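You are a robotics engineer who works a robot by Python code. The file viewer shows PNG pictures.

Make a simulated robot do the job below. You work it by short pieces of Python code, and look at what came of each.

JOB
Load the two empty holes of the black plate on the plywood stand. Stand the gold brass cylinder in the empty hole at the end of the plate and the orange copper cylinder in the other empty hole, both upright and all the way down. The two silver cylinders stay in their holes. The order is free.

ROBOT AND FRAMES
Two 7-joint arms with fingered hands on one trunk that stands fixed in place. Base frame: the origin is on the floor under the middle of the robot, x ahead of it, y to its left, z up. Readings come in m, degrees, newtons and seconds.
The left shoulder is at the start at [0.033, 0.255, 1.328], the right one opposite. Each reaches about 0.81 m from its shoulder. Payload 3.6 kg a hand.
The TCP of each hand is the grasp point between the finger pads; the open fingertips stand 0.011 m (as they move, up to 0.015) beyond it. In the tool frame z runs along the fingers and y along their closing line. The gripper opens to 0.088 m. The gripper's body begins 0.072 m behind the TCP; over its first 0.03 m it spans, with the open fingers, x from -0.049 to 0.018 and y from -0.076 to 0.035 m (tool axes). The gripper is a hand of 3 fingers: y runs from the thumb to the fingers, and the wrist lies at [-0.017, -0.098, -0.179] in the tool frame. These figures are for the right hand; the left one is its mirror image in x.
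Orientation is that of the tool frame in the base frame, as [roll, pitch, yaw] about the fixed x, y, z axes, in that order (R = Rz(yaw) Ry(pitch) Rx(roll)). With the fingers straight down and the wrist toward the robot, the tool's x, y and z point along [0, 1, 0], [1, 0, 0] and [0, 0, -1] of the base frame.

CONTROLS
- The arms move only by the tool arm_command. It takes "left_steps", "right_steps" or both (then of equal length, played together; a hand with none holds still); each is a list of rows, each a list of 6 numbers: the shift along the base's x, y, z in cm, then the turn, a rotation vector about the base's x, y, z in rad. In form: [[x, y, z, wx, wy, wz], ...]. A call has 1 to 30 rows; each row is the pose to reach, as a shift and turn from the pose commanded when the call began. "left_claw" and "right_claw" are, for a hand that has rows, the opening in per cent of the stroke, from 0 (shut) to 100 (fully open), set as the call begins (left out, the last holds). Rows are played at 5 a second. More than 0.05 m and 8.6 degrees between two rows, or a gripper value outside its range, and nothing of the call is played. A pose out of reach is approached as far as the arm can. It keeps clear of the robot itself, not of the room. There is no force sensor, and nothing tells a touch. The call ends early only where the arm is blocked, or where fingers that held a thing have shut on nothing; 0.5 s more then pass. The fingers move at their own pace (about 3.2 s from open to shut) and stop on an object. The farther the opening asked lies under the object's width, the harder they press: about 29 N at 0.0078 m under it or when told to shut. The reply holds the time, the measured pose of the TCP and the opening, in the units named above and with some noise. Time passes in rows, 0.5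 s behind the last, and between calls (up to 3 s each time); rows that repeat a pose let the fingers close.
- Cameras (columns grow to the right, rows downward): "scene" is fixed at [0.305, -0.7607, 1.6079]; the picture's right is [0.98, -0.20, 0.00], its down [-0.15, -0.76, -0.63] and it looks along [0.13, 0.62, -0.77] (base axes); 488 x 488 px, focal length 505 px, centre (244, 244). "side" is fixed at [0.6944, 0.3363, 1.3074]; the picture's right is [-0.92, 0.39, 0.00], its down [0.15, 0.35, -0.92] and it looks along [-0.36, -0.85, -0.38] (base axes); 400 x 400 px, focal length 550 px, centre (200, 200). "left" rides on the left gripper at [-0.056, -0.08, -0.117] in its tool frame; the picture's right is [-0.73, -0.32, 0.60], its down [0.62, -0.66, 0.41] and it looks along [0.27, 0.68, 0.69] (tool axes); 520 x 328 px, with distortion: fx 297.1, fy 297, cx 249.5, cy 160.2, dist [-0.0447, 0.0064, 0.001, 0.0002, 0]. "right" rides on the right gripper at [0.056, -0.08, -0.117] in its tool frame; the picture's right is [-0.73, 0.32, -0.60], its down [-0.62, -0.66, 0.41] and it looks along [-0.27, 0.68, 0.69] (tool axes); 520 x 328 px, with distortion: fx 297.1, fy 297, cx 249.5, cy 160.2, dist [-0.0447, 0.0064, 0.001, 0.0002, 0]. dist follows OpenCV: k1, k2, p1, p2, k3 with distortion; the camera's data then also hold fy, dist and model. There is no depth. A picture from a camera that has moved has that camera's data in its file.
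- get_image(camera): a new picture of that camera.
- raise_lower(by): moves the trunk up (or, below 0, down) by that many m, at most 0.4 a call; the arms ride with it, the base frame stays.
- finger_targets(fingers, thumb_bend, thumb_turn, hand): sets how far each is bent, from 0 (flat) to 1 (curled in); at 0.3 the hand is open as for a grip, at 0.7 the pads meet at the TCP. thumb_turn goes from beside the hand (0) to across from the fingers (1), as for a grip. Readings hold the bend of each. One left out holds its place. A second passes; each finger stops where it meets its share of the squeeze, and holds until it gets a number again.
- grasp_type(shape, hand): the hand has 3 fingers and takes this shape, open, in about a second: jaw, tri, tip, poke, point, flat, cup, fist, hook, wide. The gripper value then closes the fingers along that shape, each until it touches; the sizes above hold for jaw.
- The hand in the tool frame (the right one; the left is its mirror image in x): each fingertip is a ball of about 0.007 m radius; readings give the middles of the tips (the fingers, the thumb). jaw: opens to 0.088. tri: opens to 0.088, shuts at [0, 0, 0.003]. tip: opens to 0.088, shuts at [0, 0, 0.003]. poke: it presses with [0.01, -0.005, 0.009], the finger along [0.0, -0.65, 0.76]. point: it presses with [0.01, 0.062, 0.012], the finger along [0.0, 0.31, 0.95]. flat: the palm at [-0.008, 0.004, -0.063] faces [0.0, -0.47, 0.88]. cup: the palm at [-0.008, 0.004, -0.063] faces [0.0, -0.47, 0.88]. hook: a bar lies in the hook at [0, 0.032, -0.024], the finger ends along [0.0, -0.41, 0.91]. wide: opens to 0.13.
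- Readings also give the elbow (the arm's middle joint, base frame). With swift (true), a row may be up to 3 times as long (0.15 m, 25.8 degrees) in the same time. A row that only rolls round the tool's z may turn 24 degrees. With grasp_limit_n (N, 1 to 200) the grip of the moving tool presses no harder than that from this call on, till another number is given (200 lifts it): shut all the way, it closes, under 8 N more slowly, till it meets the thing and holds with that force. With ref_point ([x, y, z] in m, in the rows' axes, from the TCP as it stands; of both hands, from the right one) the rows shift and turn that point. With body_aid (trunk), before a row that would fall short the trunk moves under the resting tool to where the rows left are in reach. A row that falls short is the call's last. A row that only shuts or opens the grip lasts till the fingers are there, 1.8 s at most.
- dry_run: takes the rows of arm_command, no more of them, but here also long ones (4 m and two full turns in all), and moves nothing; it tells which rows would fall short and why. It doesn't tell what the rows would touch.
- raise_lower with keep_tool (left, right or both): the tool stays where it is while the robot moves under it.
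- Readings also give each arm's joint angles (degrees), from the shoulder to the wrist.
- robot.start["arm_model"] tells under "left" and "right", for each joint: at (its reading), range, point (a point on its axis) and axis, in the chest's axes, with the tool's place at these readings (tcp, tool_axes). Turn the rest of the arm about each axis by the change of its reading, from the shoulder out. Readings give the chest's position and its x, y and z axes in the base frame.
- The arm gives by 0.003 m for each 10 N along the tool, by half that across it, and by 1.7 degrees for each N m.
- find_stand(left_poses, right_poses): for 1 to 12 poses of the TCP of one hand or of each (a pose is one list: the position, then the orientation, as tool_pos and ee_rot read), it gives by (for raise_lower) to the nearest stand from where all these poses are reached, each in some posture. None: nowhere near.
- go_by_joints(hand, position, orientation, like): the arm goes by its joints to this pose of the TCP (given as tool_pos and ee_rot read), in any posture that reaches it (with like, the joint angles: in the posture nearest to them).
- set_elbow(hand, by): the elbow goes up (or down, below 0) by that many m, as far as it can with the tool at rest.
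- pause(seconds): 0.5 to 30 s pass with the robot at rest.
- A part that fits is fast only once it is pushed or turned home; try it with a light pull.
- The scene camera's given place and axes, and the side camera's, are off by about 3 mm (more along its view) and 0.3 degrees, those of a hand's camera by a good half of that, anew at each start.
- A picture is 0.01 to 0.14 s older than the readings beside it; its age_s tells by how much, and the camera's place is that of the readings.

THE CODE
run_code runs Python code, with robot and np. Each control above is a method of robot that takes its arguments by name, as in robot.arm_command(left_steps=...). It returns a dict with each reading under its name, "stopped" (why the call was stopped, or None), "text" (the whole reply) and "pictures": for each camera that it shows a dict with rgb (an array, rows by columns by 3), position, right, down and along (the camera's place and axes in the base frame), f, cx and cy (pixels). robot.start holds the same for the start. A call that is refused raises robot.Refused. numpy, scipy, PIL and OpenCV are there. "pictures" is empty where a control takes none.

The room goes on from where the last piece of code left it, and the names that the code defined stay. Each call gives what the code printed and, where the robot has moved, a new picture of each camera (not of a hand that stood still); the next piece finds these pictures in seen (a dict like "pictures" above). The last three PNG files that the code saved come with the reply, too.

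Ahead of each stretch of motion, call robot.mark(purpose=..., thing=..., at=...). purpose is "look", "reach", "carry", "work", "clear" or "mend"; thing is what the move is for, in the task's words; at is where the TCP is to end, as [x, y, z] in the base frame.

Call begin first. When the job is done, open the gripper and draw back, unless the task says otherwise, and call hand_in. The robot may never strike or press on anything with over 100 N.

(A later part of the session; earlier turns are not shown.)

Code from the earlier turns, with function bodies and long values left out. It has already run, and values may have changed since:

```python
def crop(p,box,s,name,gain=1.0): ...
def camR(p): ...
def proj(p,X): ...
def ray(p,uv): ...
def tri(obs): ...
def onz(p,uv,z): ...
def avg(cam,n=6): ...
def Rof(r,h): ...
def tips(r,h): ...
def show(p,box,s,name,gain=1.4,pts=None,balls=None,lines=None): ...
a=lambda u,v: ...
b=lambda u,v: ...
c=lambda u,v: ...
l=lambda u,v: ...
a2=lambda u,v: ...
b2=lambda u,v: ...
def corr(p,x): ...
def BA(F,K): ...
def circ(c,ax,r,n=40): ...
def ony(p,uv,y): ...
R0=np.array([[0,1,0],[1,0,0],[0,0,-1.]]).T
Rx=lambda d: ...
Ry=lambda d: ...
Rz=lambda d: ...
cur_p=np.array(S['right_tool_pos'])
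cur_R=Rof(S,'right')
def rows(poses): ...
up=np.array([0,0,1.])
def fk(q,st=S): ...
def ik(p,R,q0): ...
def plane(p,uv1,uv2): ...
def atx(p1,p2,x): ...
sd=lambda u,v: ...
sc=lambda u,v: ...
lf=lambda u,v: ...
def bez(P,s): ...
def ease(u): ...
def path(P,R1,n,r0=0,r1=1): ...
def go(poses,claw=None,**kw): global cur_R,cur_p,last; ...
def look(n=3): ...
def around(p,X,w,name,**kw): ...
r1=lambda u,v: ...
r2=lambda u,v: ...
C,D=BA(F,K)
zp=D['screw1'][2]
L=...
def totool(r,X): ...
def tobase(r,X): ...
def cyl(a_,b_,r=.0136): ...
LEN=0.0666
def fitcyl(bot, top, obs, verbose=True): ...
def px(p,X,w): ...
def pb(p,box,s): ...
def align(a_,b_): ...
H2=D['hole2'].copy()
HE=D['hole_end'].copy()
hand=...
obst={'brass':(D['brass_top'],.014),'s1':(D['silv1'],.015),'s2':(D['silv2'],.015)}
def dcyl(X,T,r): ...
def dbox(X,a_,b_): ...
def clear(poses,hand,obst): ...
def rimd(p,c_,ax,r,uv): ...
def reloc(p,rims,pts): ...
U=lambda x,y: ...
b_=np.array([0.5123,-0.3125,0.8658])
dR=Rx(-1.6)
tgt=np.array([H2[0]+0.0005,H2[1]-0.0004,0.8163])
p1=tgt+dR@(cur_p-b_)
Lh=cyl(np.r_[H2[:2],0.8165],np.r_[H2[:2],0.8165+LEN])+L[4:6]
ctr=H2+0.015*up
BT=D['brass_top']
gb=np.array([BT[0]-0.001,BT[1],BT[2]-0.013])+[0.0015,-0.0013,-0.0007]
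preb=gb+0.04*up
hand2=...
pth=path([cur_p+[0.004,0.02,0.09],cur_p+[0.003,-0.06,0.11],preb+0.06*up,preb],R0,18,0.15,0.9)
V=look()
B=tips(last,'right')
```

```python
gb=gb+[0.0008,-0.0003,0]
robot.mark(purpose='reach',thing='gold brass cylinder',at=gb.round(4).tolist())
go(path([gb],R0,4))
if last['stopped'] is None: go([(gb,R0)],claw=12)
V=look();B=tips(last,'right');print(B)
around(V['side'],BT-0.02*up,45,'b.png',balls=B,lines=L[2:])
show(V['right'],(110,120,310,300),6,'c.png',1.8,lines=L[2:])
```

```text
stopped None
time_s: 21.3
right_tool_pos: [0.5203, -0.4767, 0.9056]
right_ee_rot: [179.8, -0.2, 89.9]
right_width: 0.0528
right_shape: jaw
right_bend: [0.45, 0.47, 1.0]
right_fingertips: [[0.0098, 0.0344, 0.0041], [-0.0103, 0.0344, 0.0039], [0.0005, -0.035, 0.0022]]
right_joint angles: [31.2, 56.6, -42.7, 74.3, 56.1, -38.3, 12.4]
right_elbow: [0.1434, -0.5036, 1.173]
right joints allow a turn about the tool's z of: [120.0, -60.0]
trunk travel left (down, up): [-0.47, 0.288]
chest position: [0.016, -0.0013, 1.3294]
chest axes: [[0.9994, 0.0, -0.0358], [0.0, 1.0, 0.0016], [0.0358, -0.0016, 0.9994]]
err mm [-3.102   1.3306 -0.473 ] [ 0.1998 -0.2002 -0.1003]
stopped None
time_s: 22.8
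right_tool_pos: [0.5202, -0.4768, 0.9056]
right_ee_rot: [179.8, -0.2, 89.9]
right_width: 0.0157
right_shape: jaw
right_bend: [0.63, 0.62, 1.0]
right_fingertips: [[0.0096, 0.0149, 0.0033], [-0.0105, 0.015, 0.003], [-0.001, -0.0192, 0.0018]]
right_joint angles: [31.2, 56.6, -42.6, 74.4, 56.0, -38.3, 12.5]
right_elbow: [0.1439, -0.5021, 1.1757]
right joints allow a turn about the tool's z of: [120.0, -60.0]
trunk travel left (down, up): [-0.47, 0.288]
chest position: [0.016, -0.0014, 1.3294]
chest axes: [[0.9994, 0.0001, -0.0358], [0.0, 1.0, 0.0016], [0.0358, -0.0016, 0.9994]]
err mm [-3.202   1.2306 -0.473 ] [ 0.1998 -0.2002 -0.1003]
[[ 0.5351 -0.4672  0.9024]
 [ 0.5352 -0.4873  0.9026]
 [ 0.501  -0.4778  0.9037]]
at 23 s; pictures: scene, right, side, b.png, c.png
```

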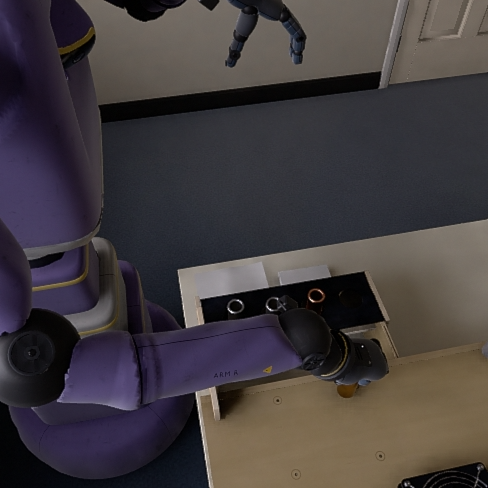

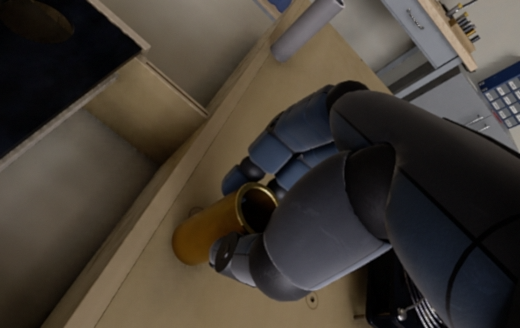

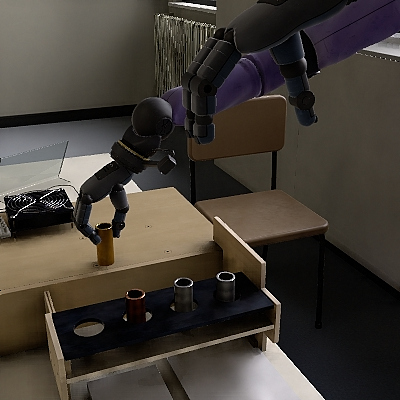

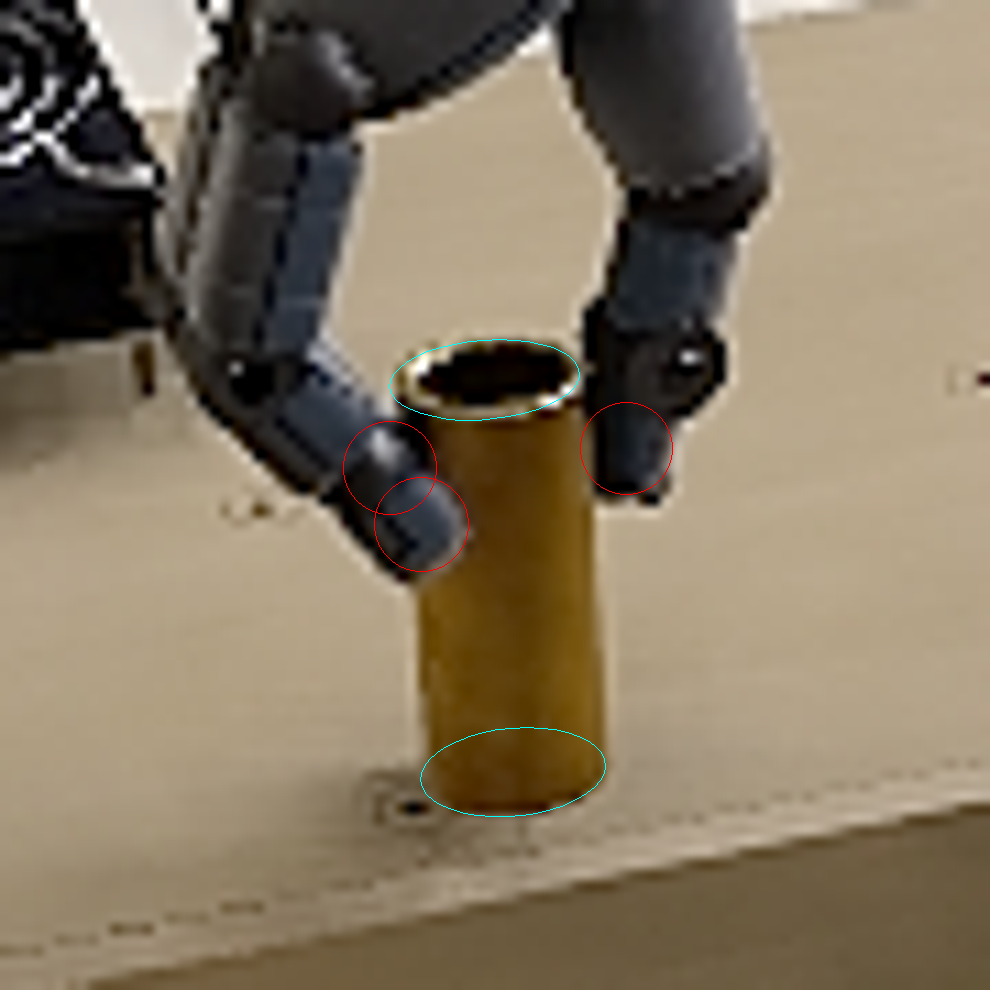

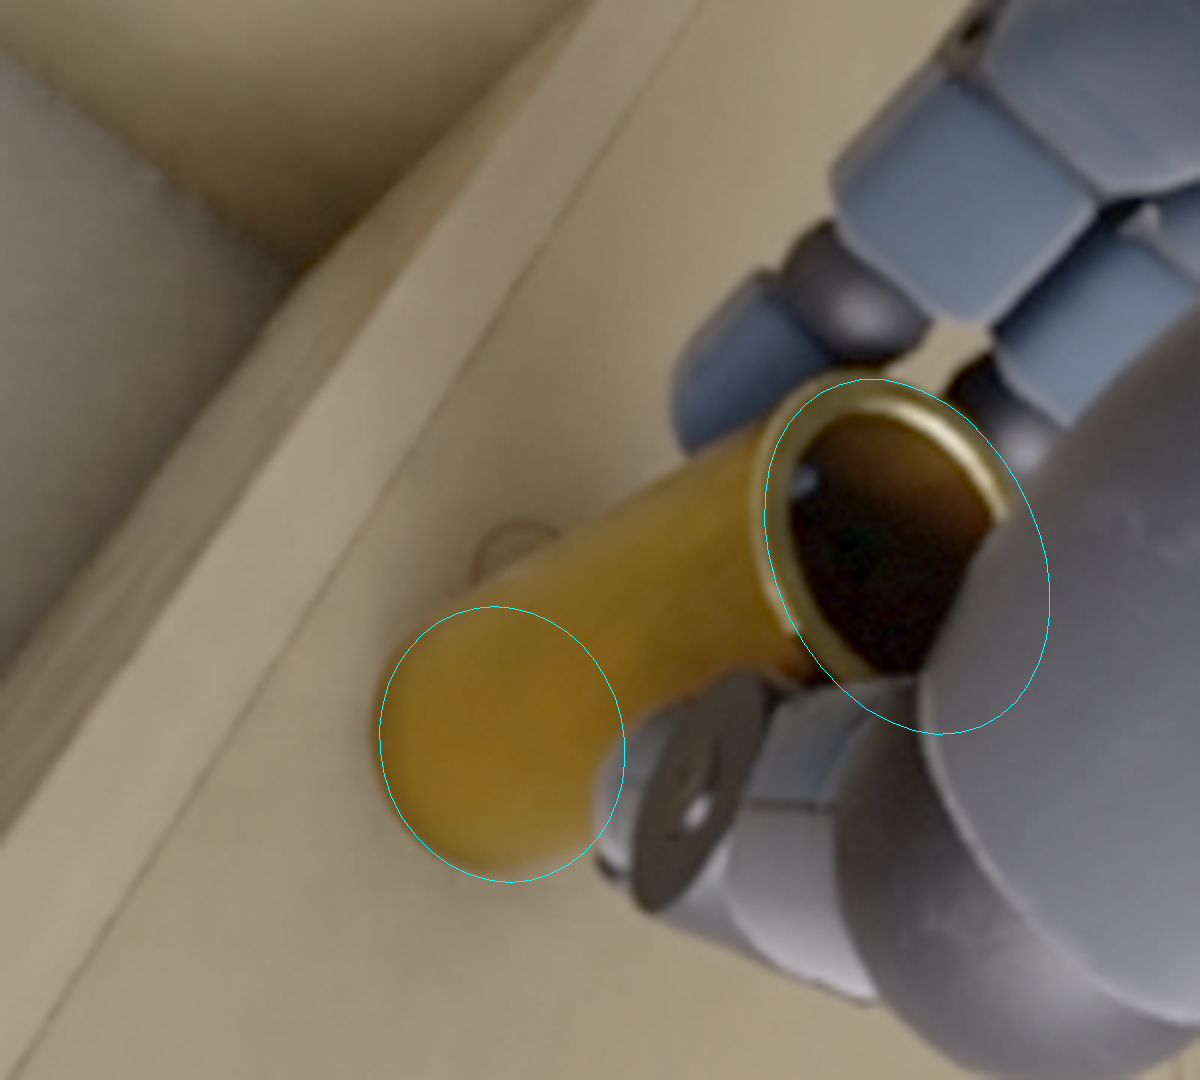

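```python
bt,tt=totool(last,np.r_[BT[:2],zp]),totool(last,BT);print(bt,tt)
above=cur_p+(HE+0.016*up-np.r_[BT[:2],zp])
pth=path([cur_p+[0,0.003,0.05],above+[-0.008,-0.02,0.04],above],R0,13)
clear(pth,dict(hand,cb=(bt,.014)),{k:v for k,v in obst.items() if k!='brass'})
robot.mark(purpose='carry',thing='gold brass cylinder',at=(above-0.047*up).round(4).tolist())
go(pth)
V=look();Lh=cyl(tobase(last,bt),tobase(last,tt))+L[4:6]
print(tobase(last,bt),tobase(last,tt))
ctr=cur_p-0.03*up
around(V['scene'],ctr,45,'a.png',lines=Lh)
around(V['side'],ctr,50,'b.png',lines=Lh)
show(V['right'],(110,120,310,300),6,'c.png',1.8,lines=Lh)
```

```text
[0.0002 0.0017 0.0525] [ 0.0004  0.002  -0.0142]
[(('cb', 'plat'), -0.011), (('cb', 'plate'), 0.002), (('cb', 'cu'), 0.039), (('tip', 'plat'), 0.044), (('thumb', 'cu'), 0.045), (('tip', 'plate'), 0.058), (('thumb', 'plat'), 0.058), (('pip1', 'plat'), 0.063), (('pip2', 'plat'), 0.063)]
stopped None
time_s: 25.7
right_tool_pos: [0.5869, -0.3125, 0.9178]
right_ee_rot: [179.8, -0.2, 89.9]
right_width: 0.0165
right_shape: jaw
right_bend: [0.63, 0.61, 1.0]
right_fingertips: [[0.0095, 0.0151, 0.0043], [-0.0093, 0.0154, 0.0038], [0.0, -0.019, 0.0023]]
right_joint angles: [40.8, 36.5, -46.0, 74.9, 32.9, -53.0, 30.4]
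right_elbow: [0.213, -0.4238, 1.1343]
right joints allow a turn about the tool's z of: [100.0, -70.0]
trunk travel left (down, up): [-0.47, 0.288]
chest position: [0.0179, -0.0021, 1.3275]
chest axes: [[0.9993, 0.0001, -0.0362], [0.0, 1.0, 0.0012], [0.0362, -0.0012, 0.9993]]
err mm [-1.2039  2.0753  1.5004] [ 0.1998 -0.2002 -0.1003]
[ 0.5888 -0.3121  0.8653] [ 0.5888 -0.3121  0.932 ]
at 26 s; pictures: scene, right, side, a.png, b.png, c.png
```

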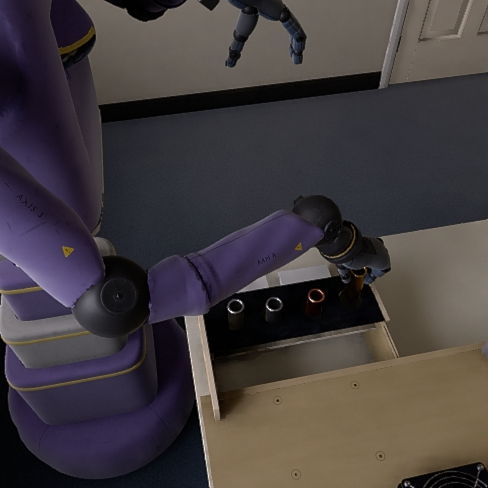

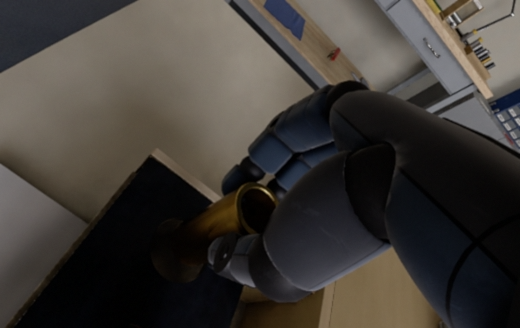

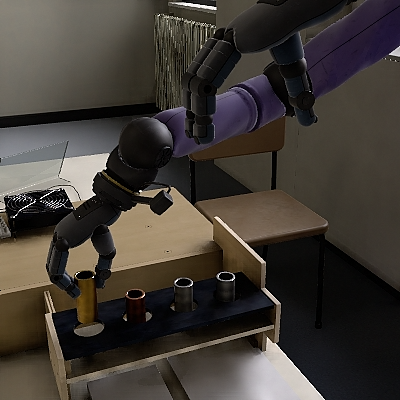

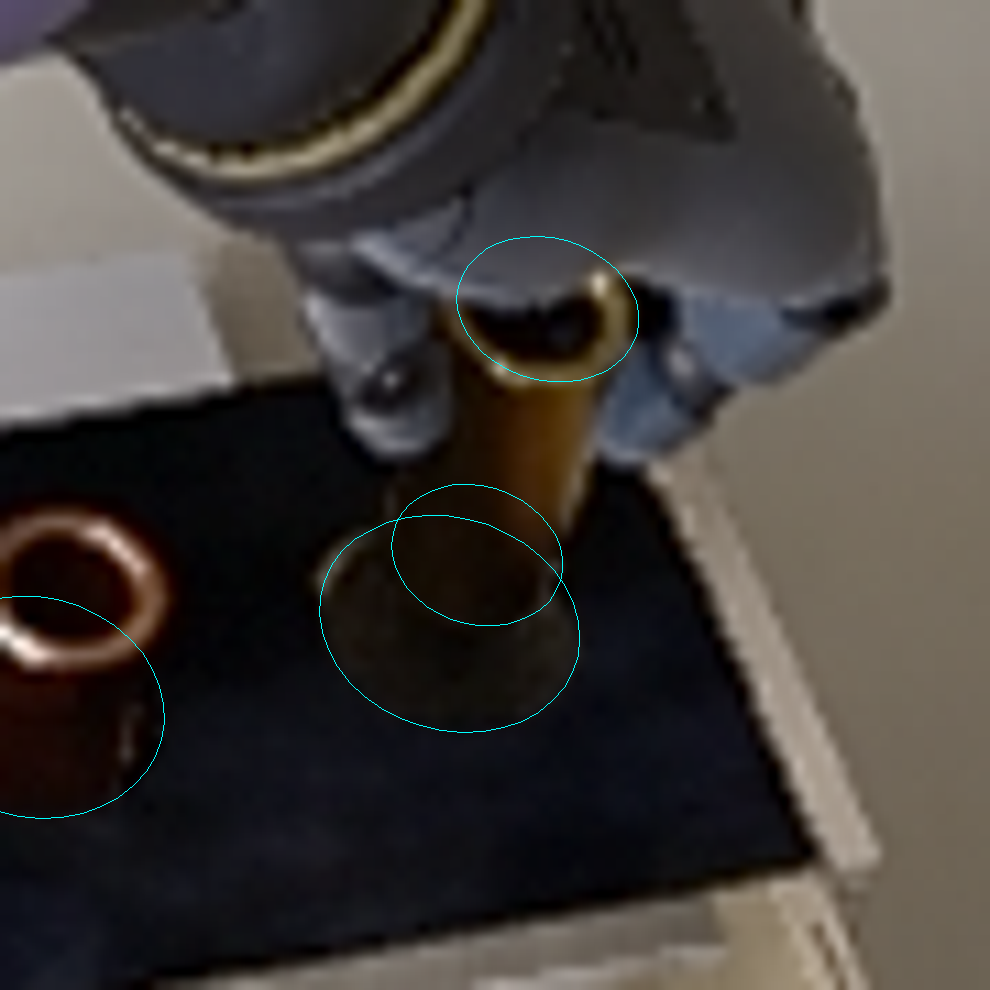

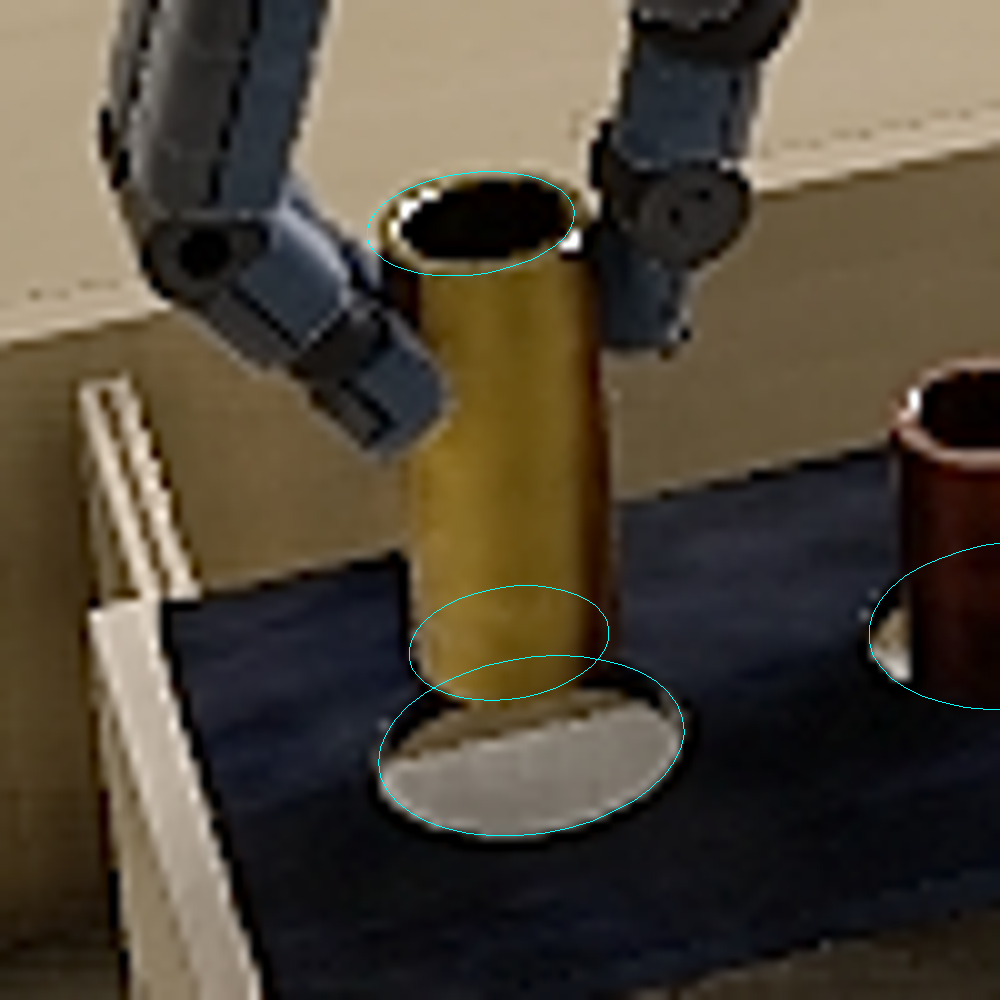

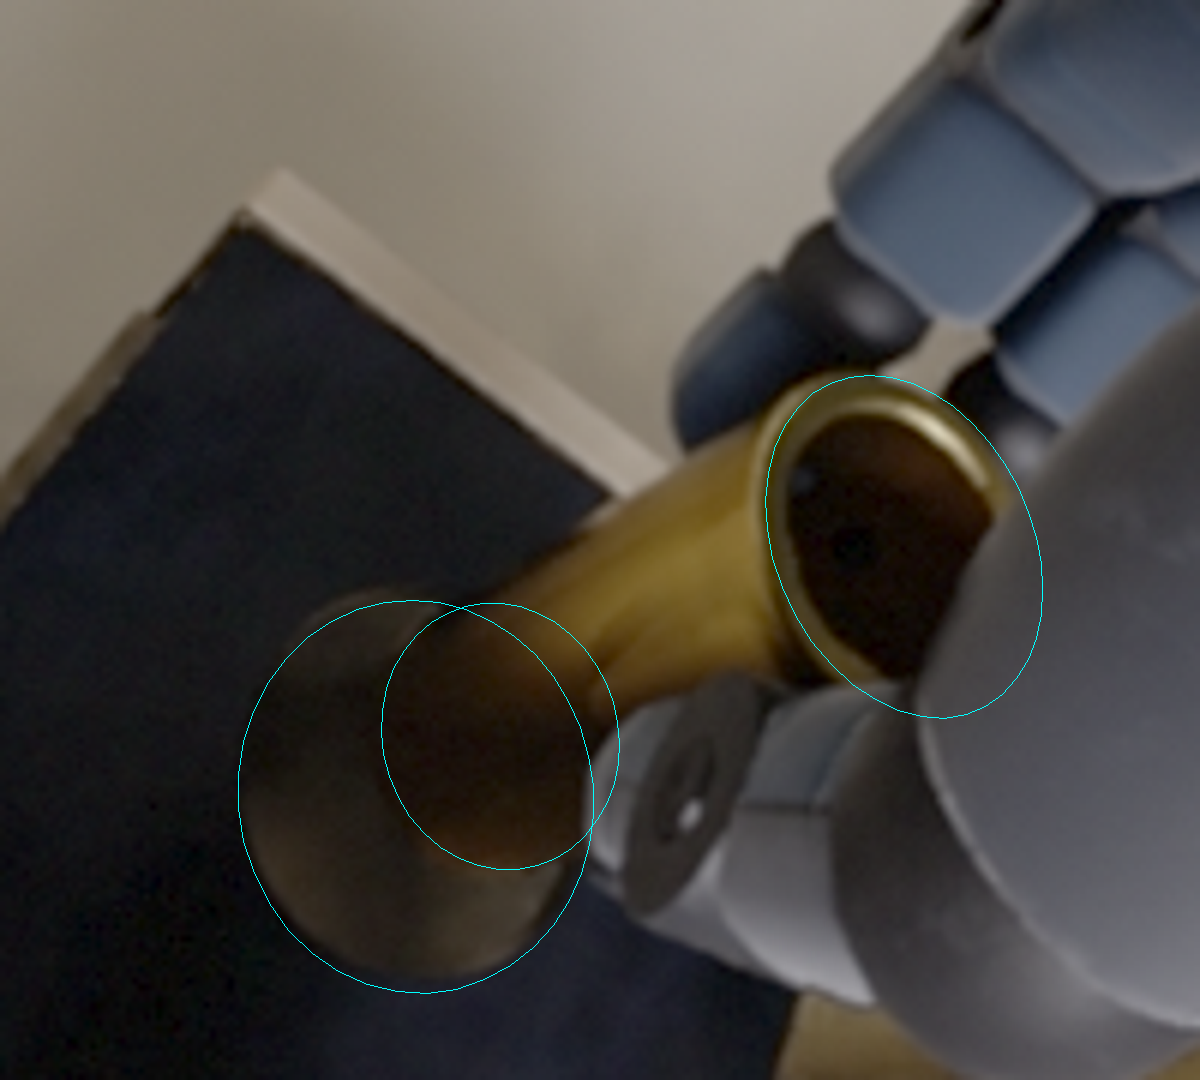

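```python
p1=cur_p+[-0.0005,-0.001,-0.0488]
robot.mark(purpose='carry',thing='gold brass cylinder',at=p1.round(4).tolist())
go(path([p1],R0,7))
V=look();Lh=cyl(np.r_[HE[:2],0.816],np.r_[HE[:2],0.816+LEN])+L[5:6]
print(tobase(last,bt),tobase(last,tt))
ctr=HE+0.015*up
around(V['scene'],ctr,45,'a.png',gain=1.7,lines=Lh)
around(V['side'],ctr,50,'b.png',gain=1.5,lines=Lh)
```

```text
stopped None
time_s: 27.4
right_tool_pos: [0.5848, -0.3139, 0.868]
right_ee_rot: [179.8, -0.2, 89.9]
right_width: 0.0165
right_shape: jaw
right_bend: [0.63, 0.61, 1.0]
right_fingertips: [[0.0095, 0.0151, 0.0043], [-0.0093, 0.0154, 0.0038], [0.0, -0.019, 0.0023]]
right_joint angles: [39.1, 32.7, -46.7, 65.9, 31.4, -45.2, 28.3]
right_elbow: [0.214, -0.4061, 1.1209]
right joints allow a turn about the tool's z of: [80.0, -50.0]
trunk travel left (down, up): [-0.47, 0.288]
chest position: [0.0177, -0.002, 1.3275]
chest axes: [[0.9994, 0.0, -0.036], [0.0, 1.0, 0.0012], [0.036, -0.0012, 0.9994]]
err mm [-2.8039  1.6753  0.5004] [ 0.1998 -0.2002 -0.1003]
[ 0.5867 -0.3135  0.8155] [ 0.5867 -0.3135  0.8822]
at 27 s; pictures: scene, right, side, a.png, b.png
```

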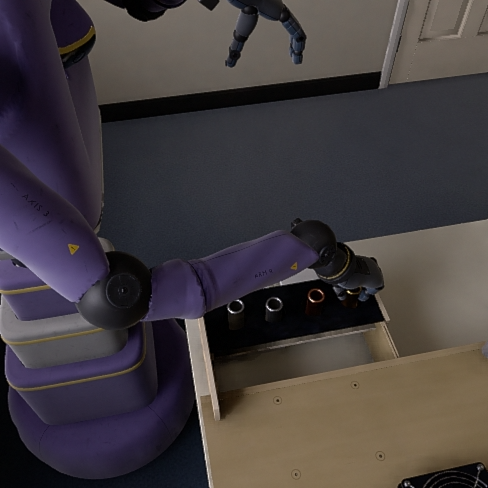

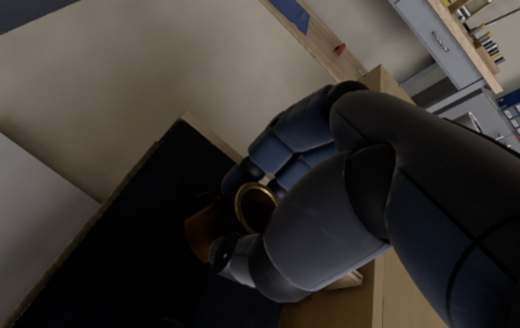

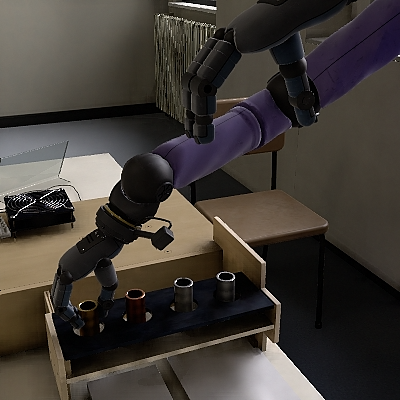

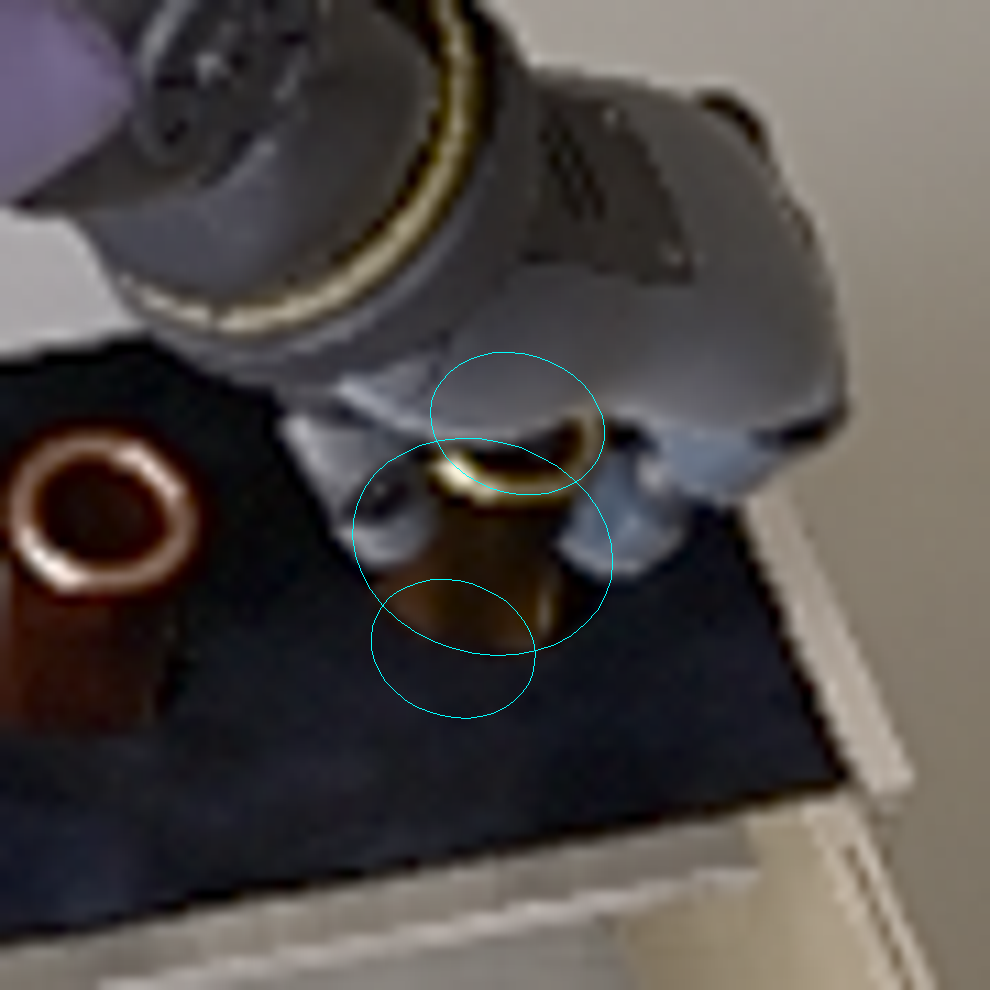

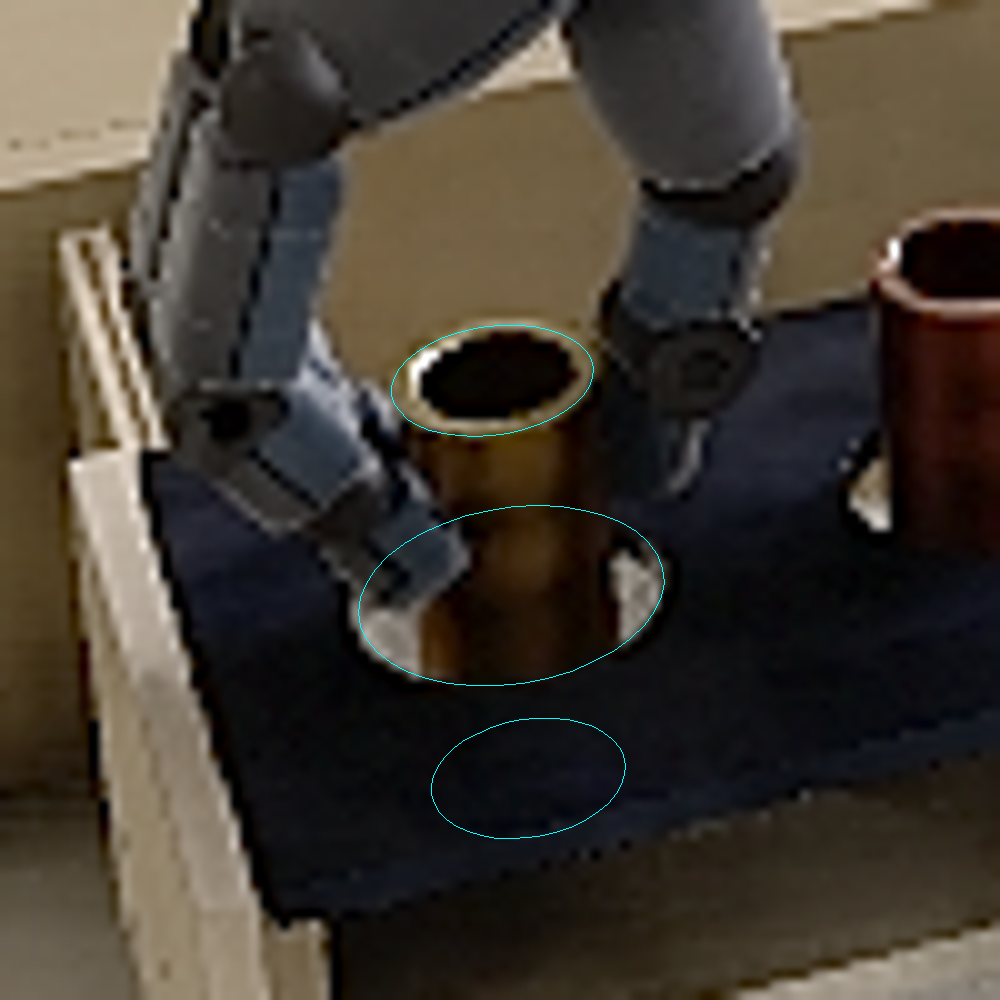

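```python
end=cur_p+[-0.05,-0.03,0.15]
robot.mark(purpose='clear',thing='gold brass cylinder',at=end.round(4).tolist())
go([(cur_p,cur_R)],claw=52)
if last['stopped'] is None and last['right_width']>0.04:
    go(path([cur_p+[0.001,0,0.045]],R0,4))
    if last['stopped'] is None:
        go(path([cur_p+0.04*up,end],R0,7),claw=100)
V=look(6)
show(V['scene'],(190,260,400,370),5,'a.png',1.5)
show(V['side'],(40,250,290,380),5,'b.png',1.5)
```

```text
stopped None
time_s: 28.6
right_tool_pos: [0.5849, -0.3141, 0.8684]
right_ee_rot: [179.8, -0.2, 89.9]
right_width: 0.0453
right_shape: jaw
right_bend: [0.49, 0.5, 1.0]
right_fingertips: [[0.0108, 0.0305, 0.0044], [-0.0107, 0.0304, 0.0042], [-0.0004, -0.0315, 0.0021]]
right_joint angles: [39.1, 32.7, -46.7, 65.9, 31.4, -45.3, 28.4]
right_elbow: [0.214, -0.4061, 1.1209]
right joints allow a turn about the tool's z of: [80.0, -50.0]
trunk travel left (down, up): [-0.47, 0.288]
chest position: [0.0177, -0.002, 1.3275]
chest axes: [[0.9994, 0.0, -0.036], [0.0, 1.0, 0.0011], [0.036, -0.0011, 0.9994]]
err mm [-2.7039  1.4753  0.9004] [ 0.1998 -0.2002 -0.1003]
stopped None
time_s: 29.9
right_tool_pos: [0.5866, -0.3127, 0.9146]
right_ee_rot: [179.8, -0.2, 89.9]
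right_width: 0.0454
right_shape: jaw
right_bend: [0.49, 0.5, 1.0]
right_fingertips: [[0.0108, 0.0305, 0.0044], [-0.0107, 0.0304, 0.0042], [-0.0002, -0.0308, 0.0018]]
right_joint angles: [41.3, 36.5, -47.2, 74.1, 33.2, -52.0, 30.9]
right_elbow: [0.2141, -0.4209, 1.1375]
right joints allow a turn about the tool's z of: [100.0, -70.0]
trunk travel left (down, up): [-0.47, 0.288]
chest position: [0.0176, -0.0021, 1.3277]
chest axes: [[0.9994, 0.0001, -0.0359], [0.0, 1.0, 0.0012], [0.0359, -0.0012, 0.9994]]
err mm [-2.0039  2.8753  2.1004] [ 0.1998 -0.2002 -0.1003]
stopped None
time_s: 31.6
right_tool_pos: [0.534, -0.3443, 1.0168]
right_ee_rot: [179.8, -0.2, 89.9]
right_width: 0.0828
right_shape: jaw
right_bend: [0.3, 0.34, 0.97]
right_fingertips: [[0.0095, 0.0505, 0.0037], [-0.0097, 0.0515, 0.0043], [0.0009, -0.0513, 0.0009]]
right_joint angles: [39.2, 52.0, -40.8, 99.1, 40.9, -65.8, 34.9]
right_elbow: [0.1755, -0.4891, 1.1731]
right joints allow a turn about the tool's z of: [80.0, -120.0]
trunk travel left (down, up): [-0.47, 0.288]
chest position: [0.0164, -0.0015, 1.3279]
chest axes: [[0.9994, 0.0001, -0.0357], [-0.0001, 1.0, 0.0014], [0.0357, -0.0014, 0.9994]]
err mm [-3.6039  1.2753 -0.6996] [ 0.1998 -0.2002 -0.1003]
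at 32 s; pictures: scene, right, side, a.png, b.png
```

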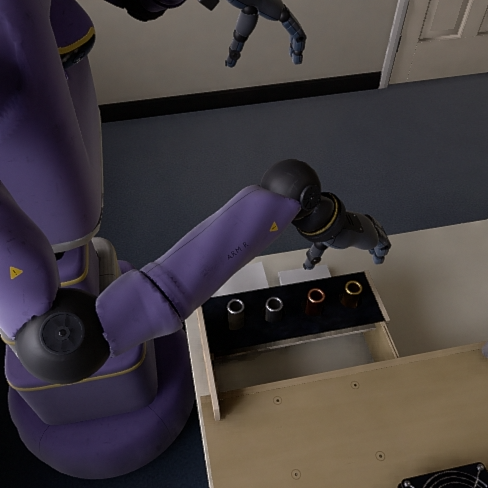

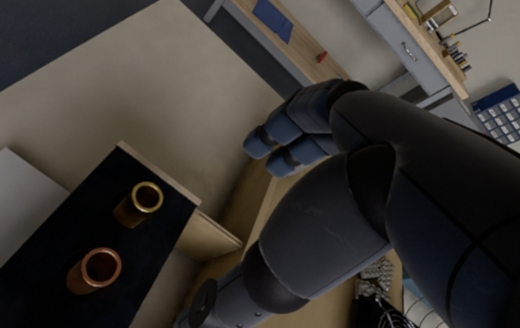

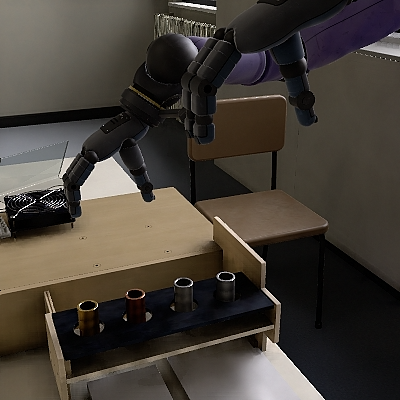

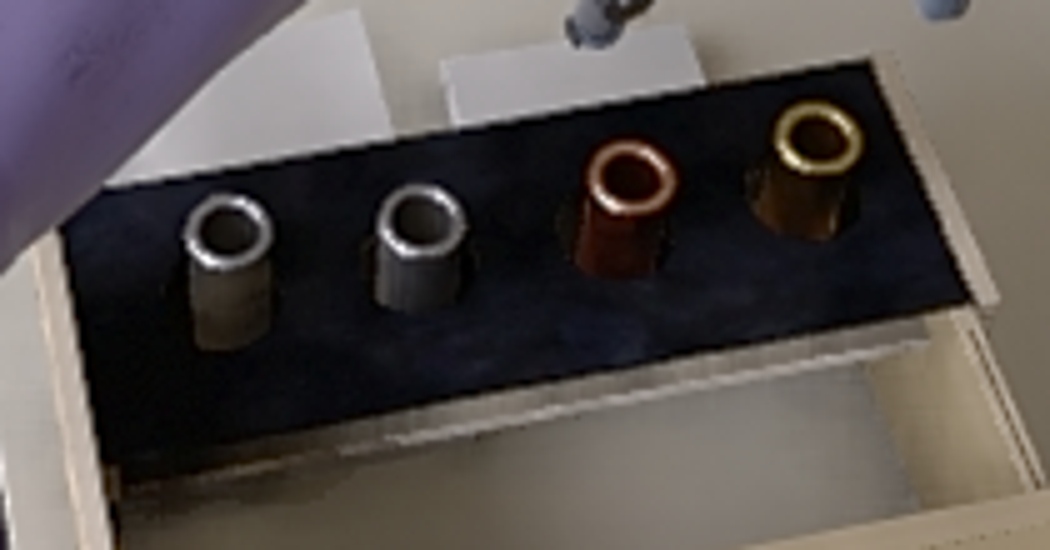

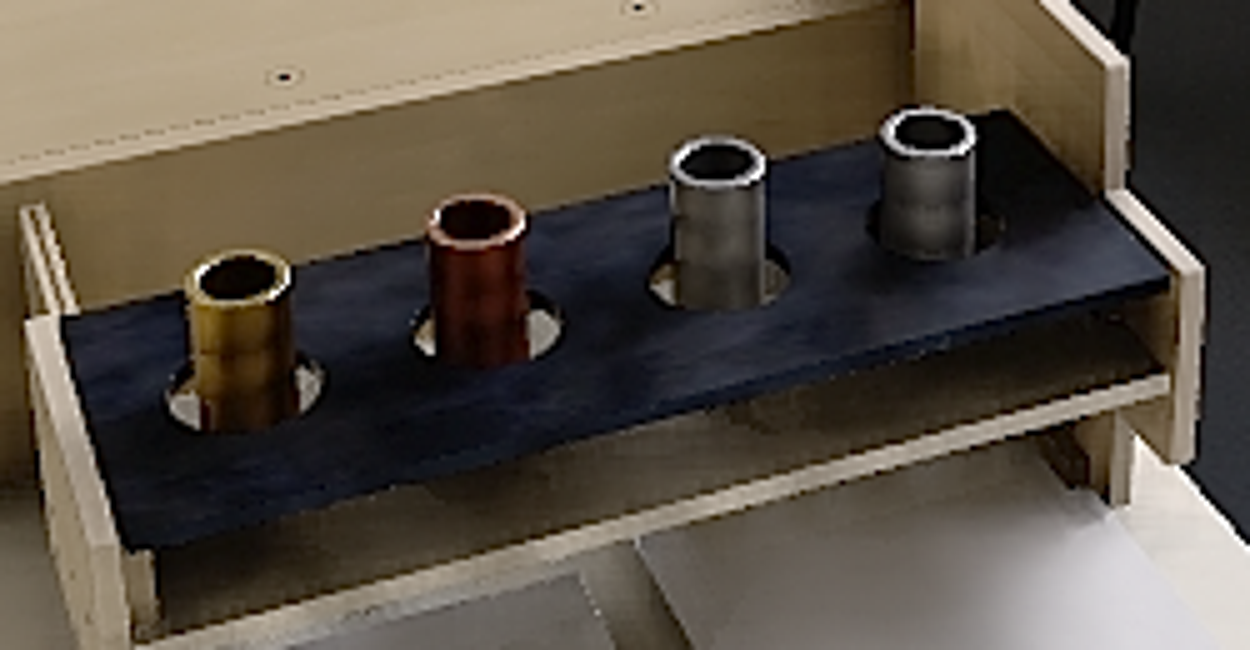

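```python
for n,u,v in [('brass',(818,138),(238,277)),('copper',(632,178),(476,220)),('silv2',(421,220),(717,161)),('silv1',(228,232),(927,131))]:
    print(n,*tri([(V['scene'],np.array([190,260])+np.array(u)/5),(V['side'],np.array([40,250])+np.array(v)/5)]))
print(HE,H2,D['silv2'],D['silv1'])
```

```text
brass [ 0.586  -0.3135  0.8831] [array([ 0.1, -0. ]), array([ 0.1, -0. ])]
copper [ 0.5177 -0.3162  0.883 ] [array([-0.1, -0. ]), array([-0.2, -0.1])]
silv2 [ 0.4429 -0.3185  0.8836] [array([-0., -0.]), array([-0., -0.])]
silv1 [ 0.3781 -0.31    0.8836] [array([0.1, 0. ]), array([ 0.1, -0.1])]
[ 0.5868 -0.313   0.8473] [ 0.5161 -0.3146  0.8474] [ 0.4428 -0.3185  0.8835] [ 0.3781 -0.3096  0.8835]
at 32 s; pictures: none, as the robot has not moved
```

Request:
hand_in()

```text
Handed in.
```

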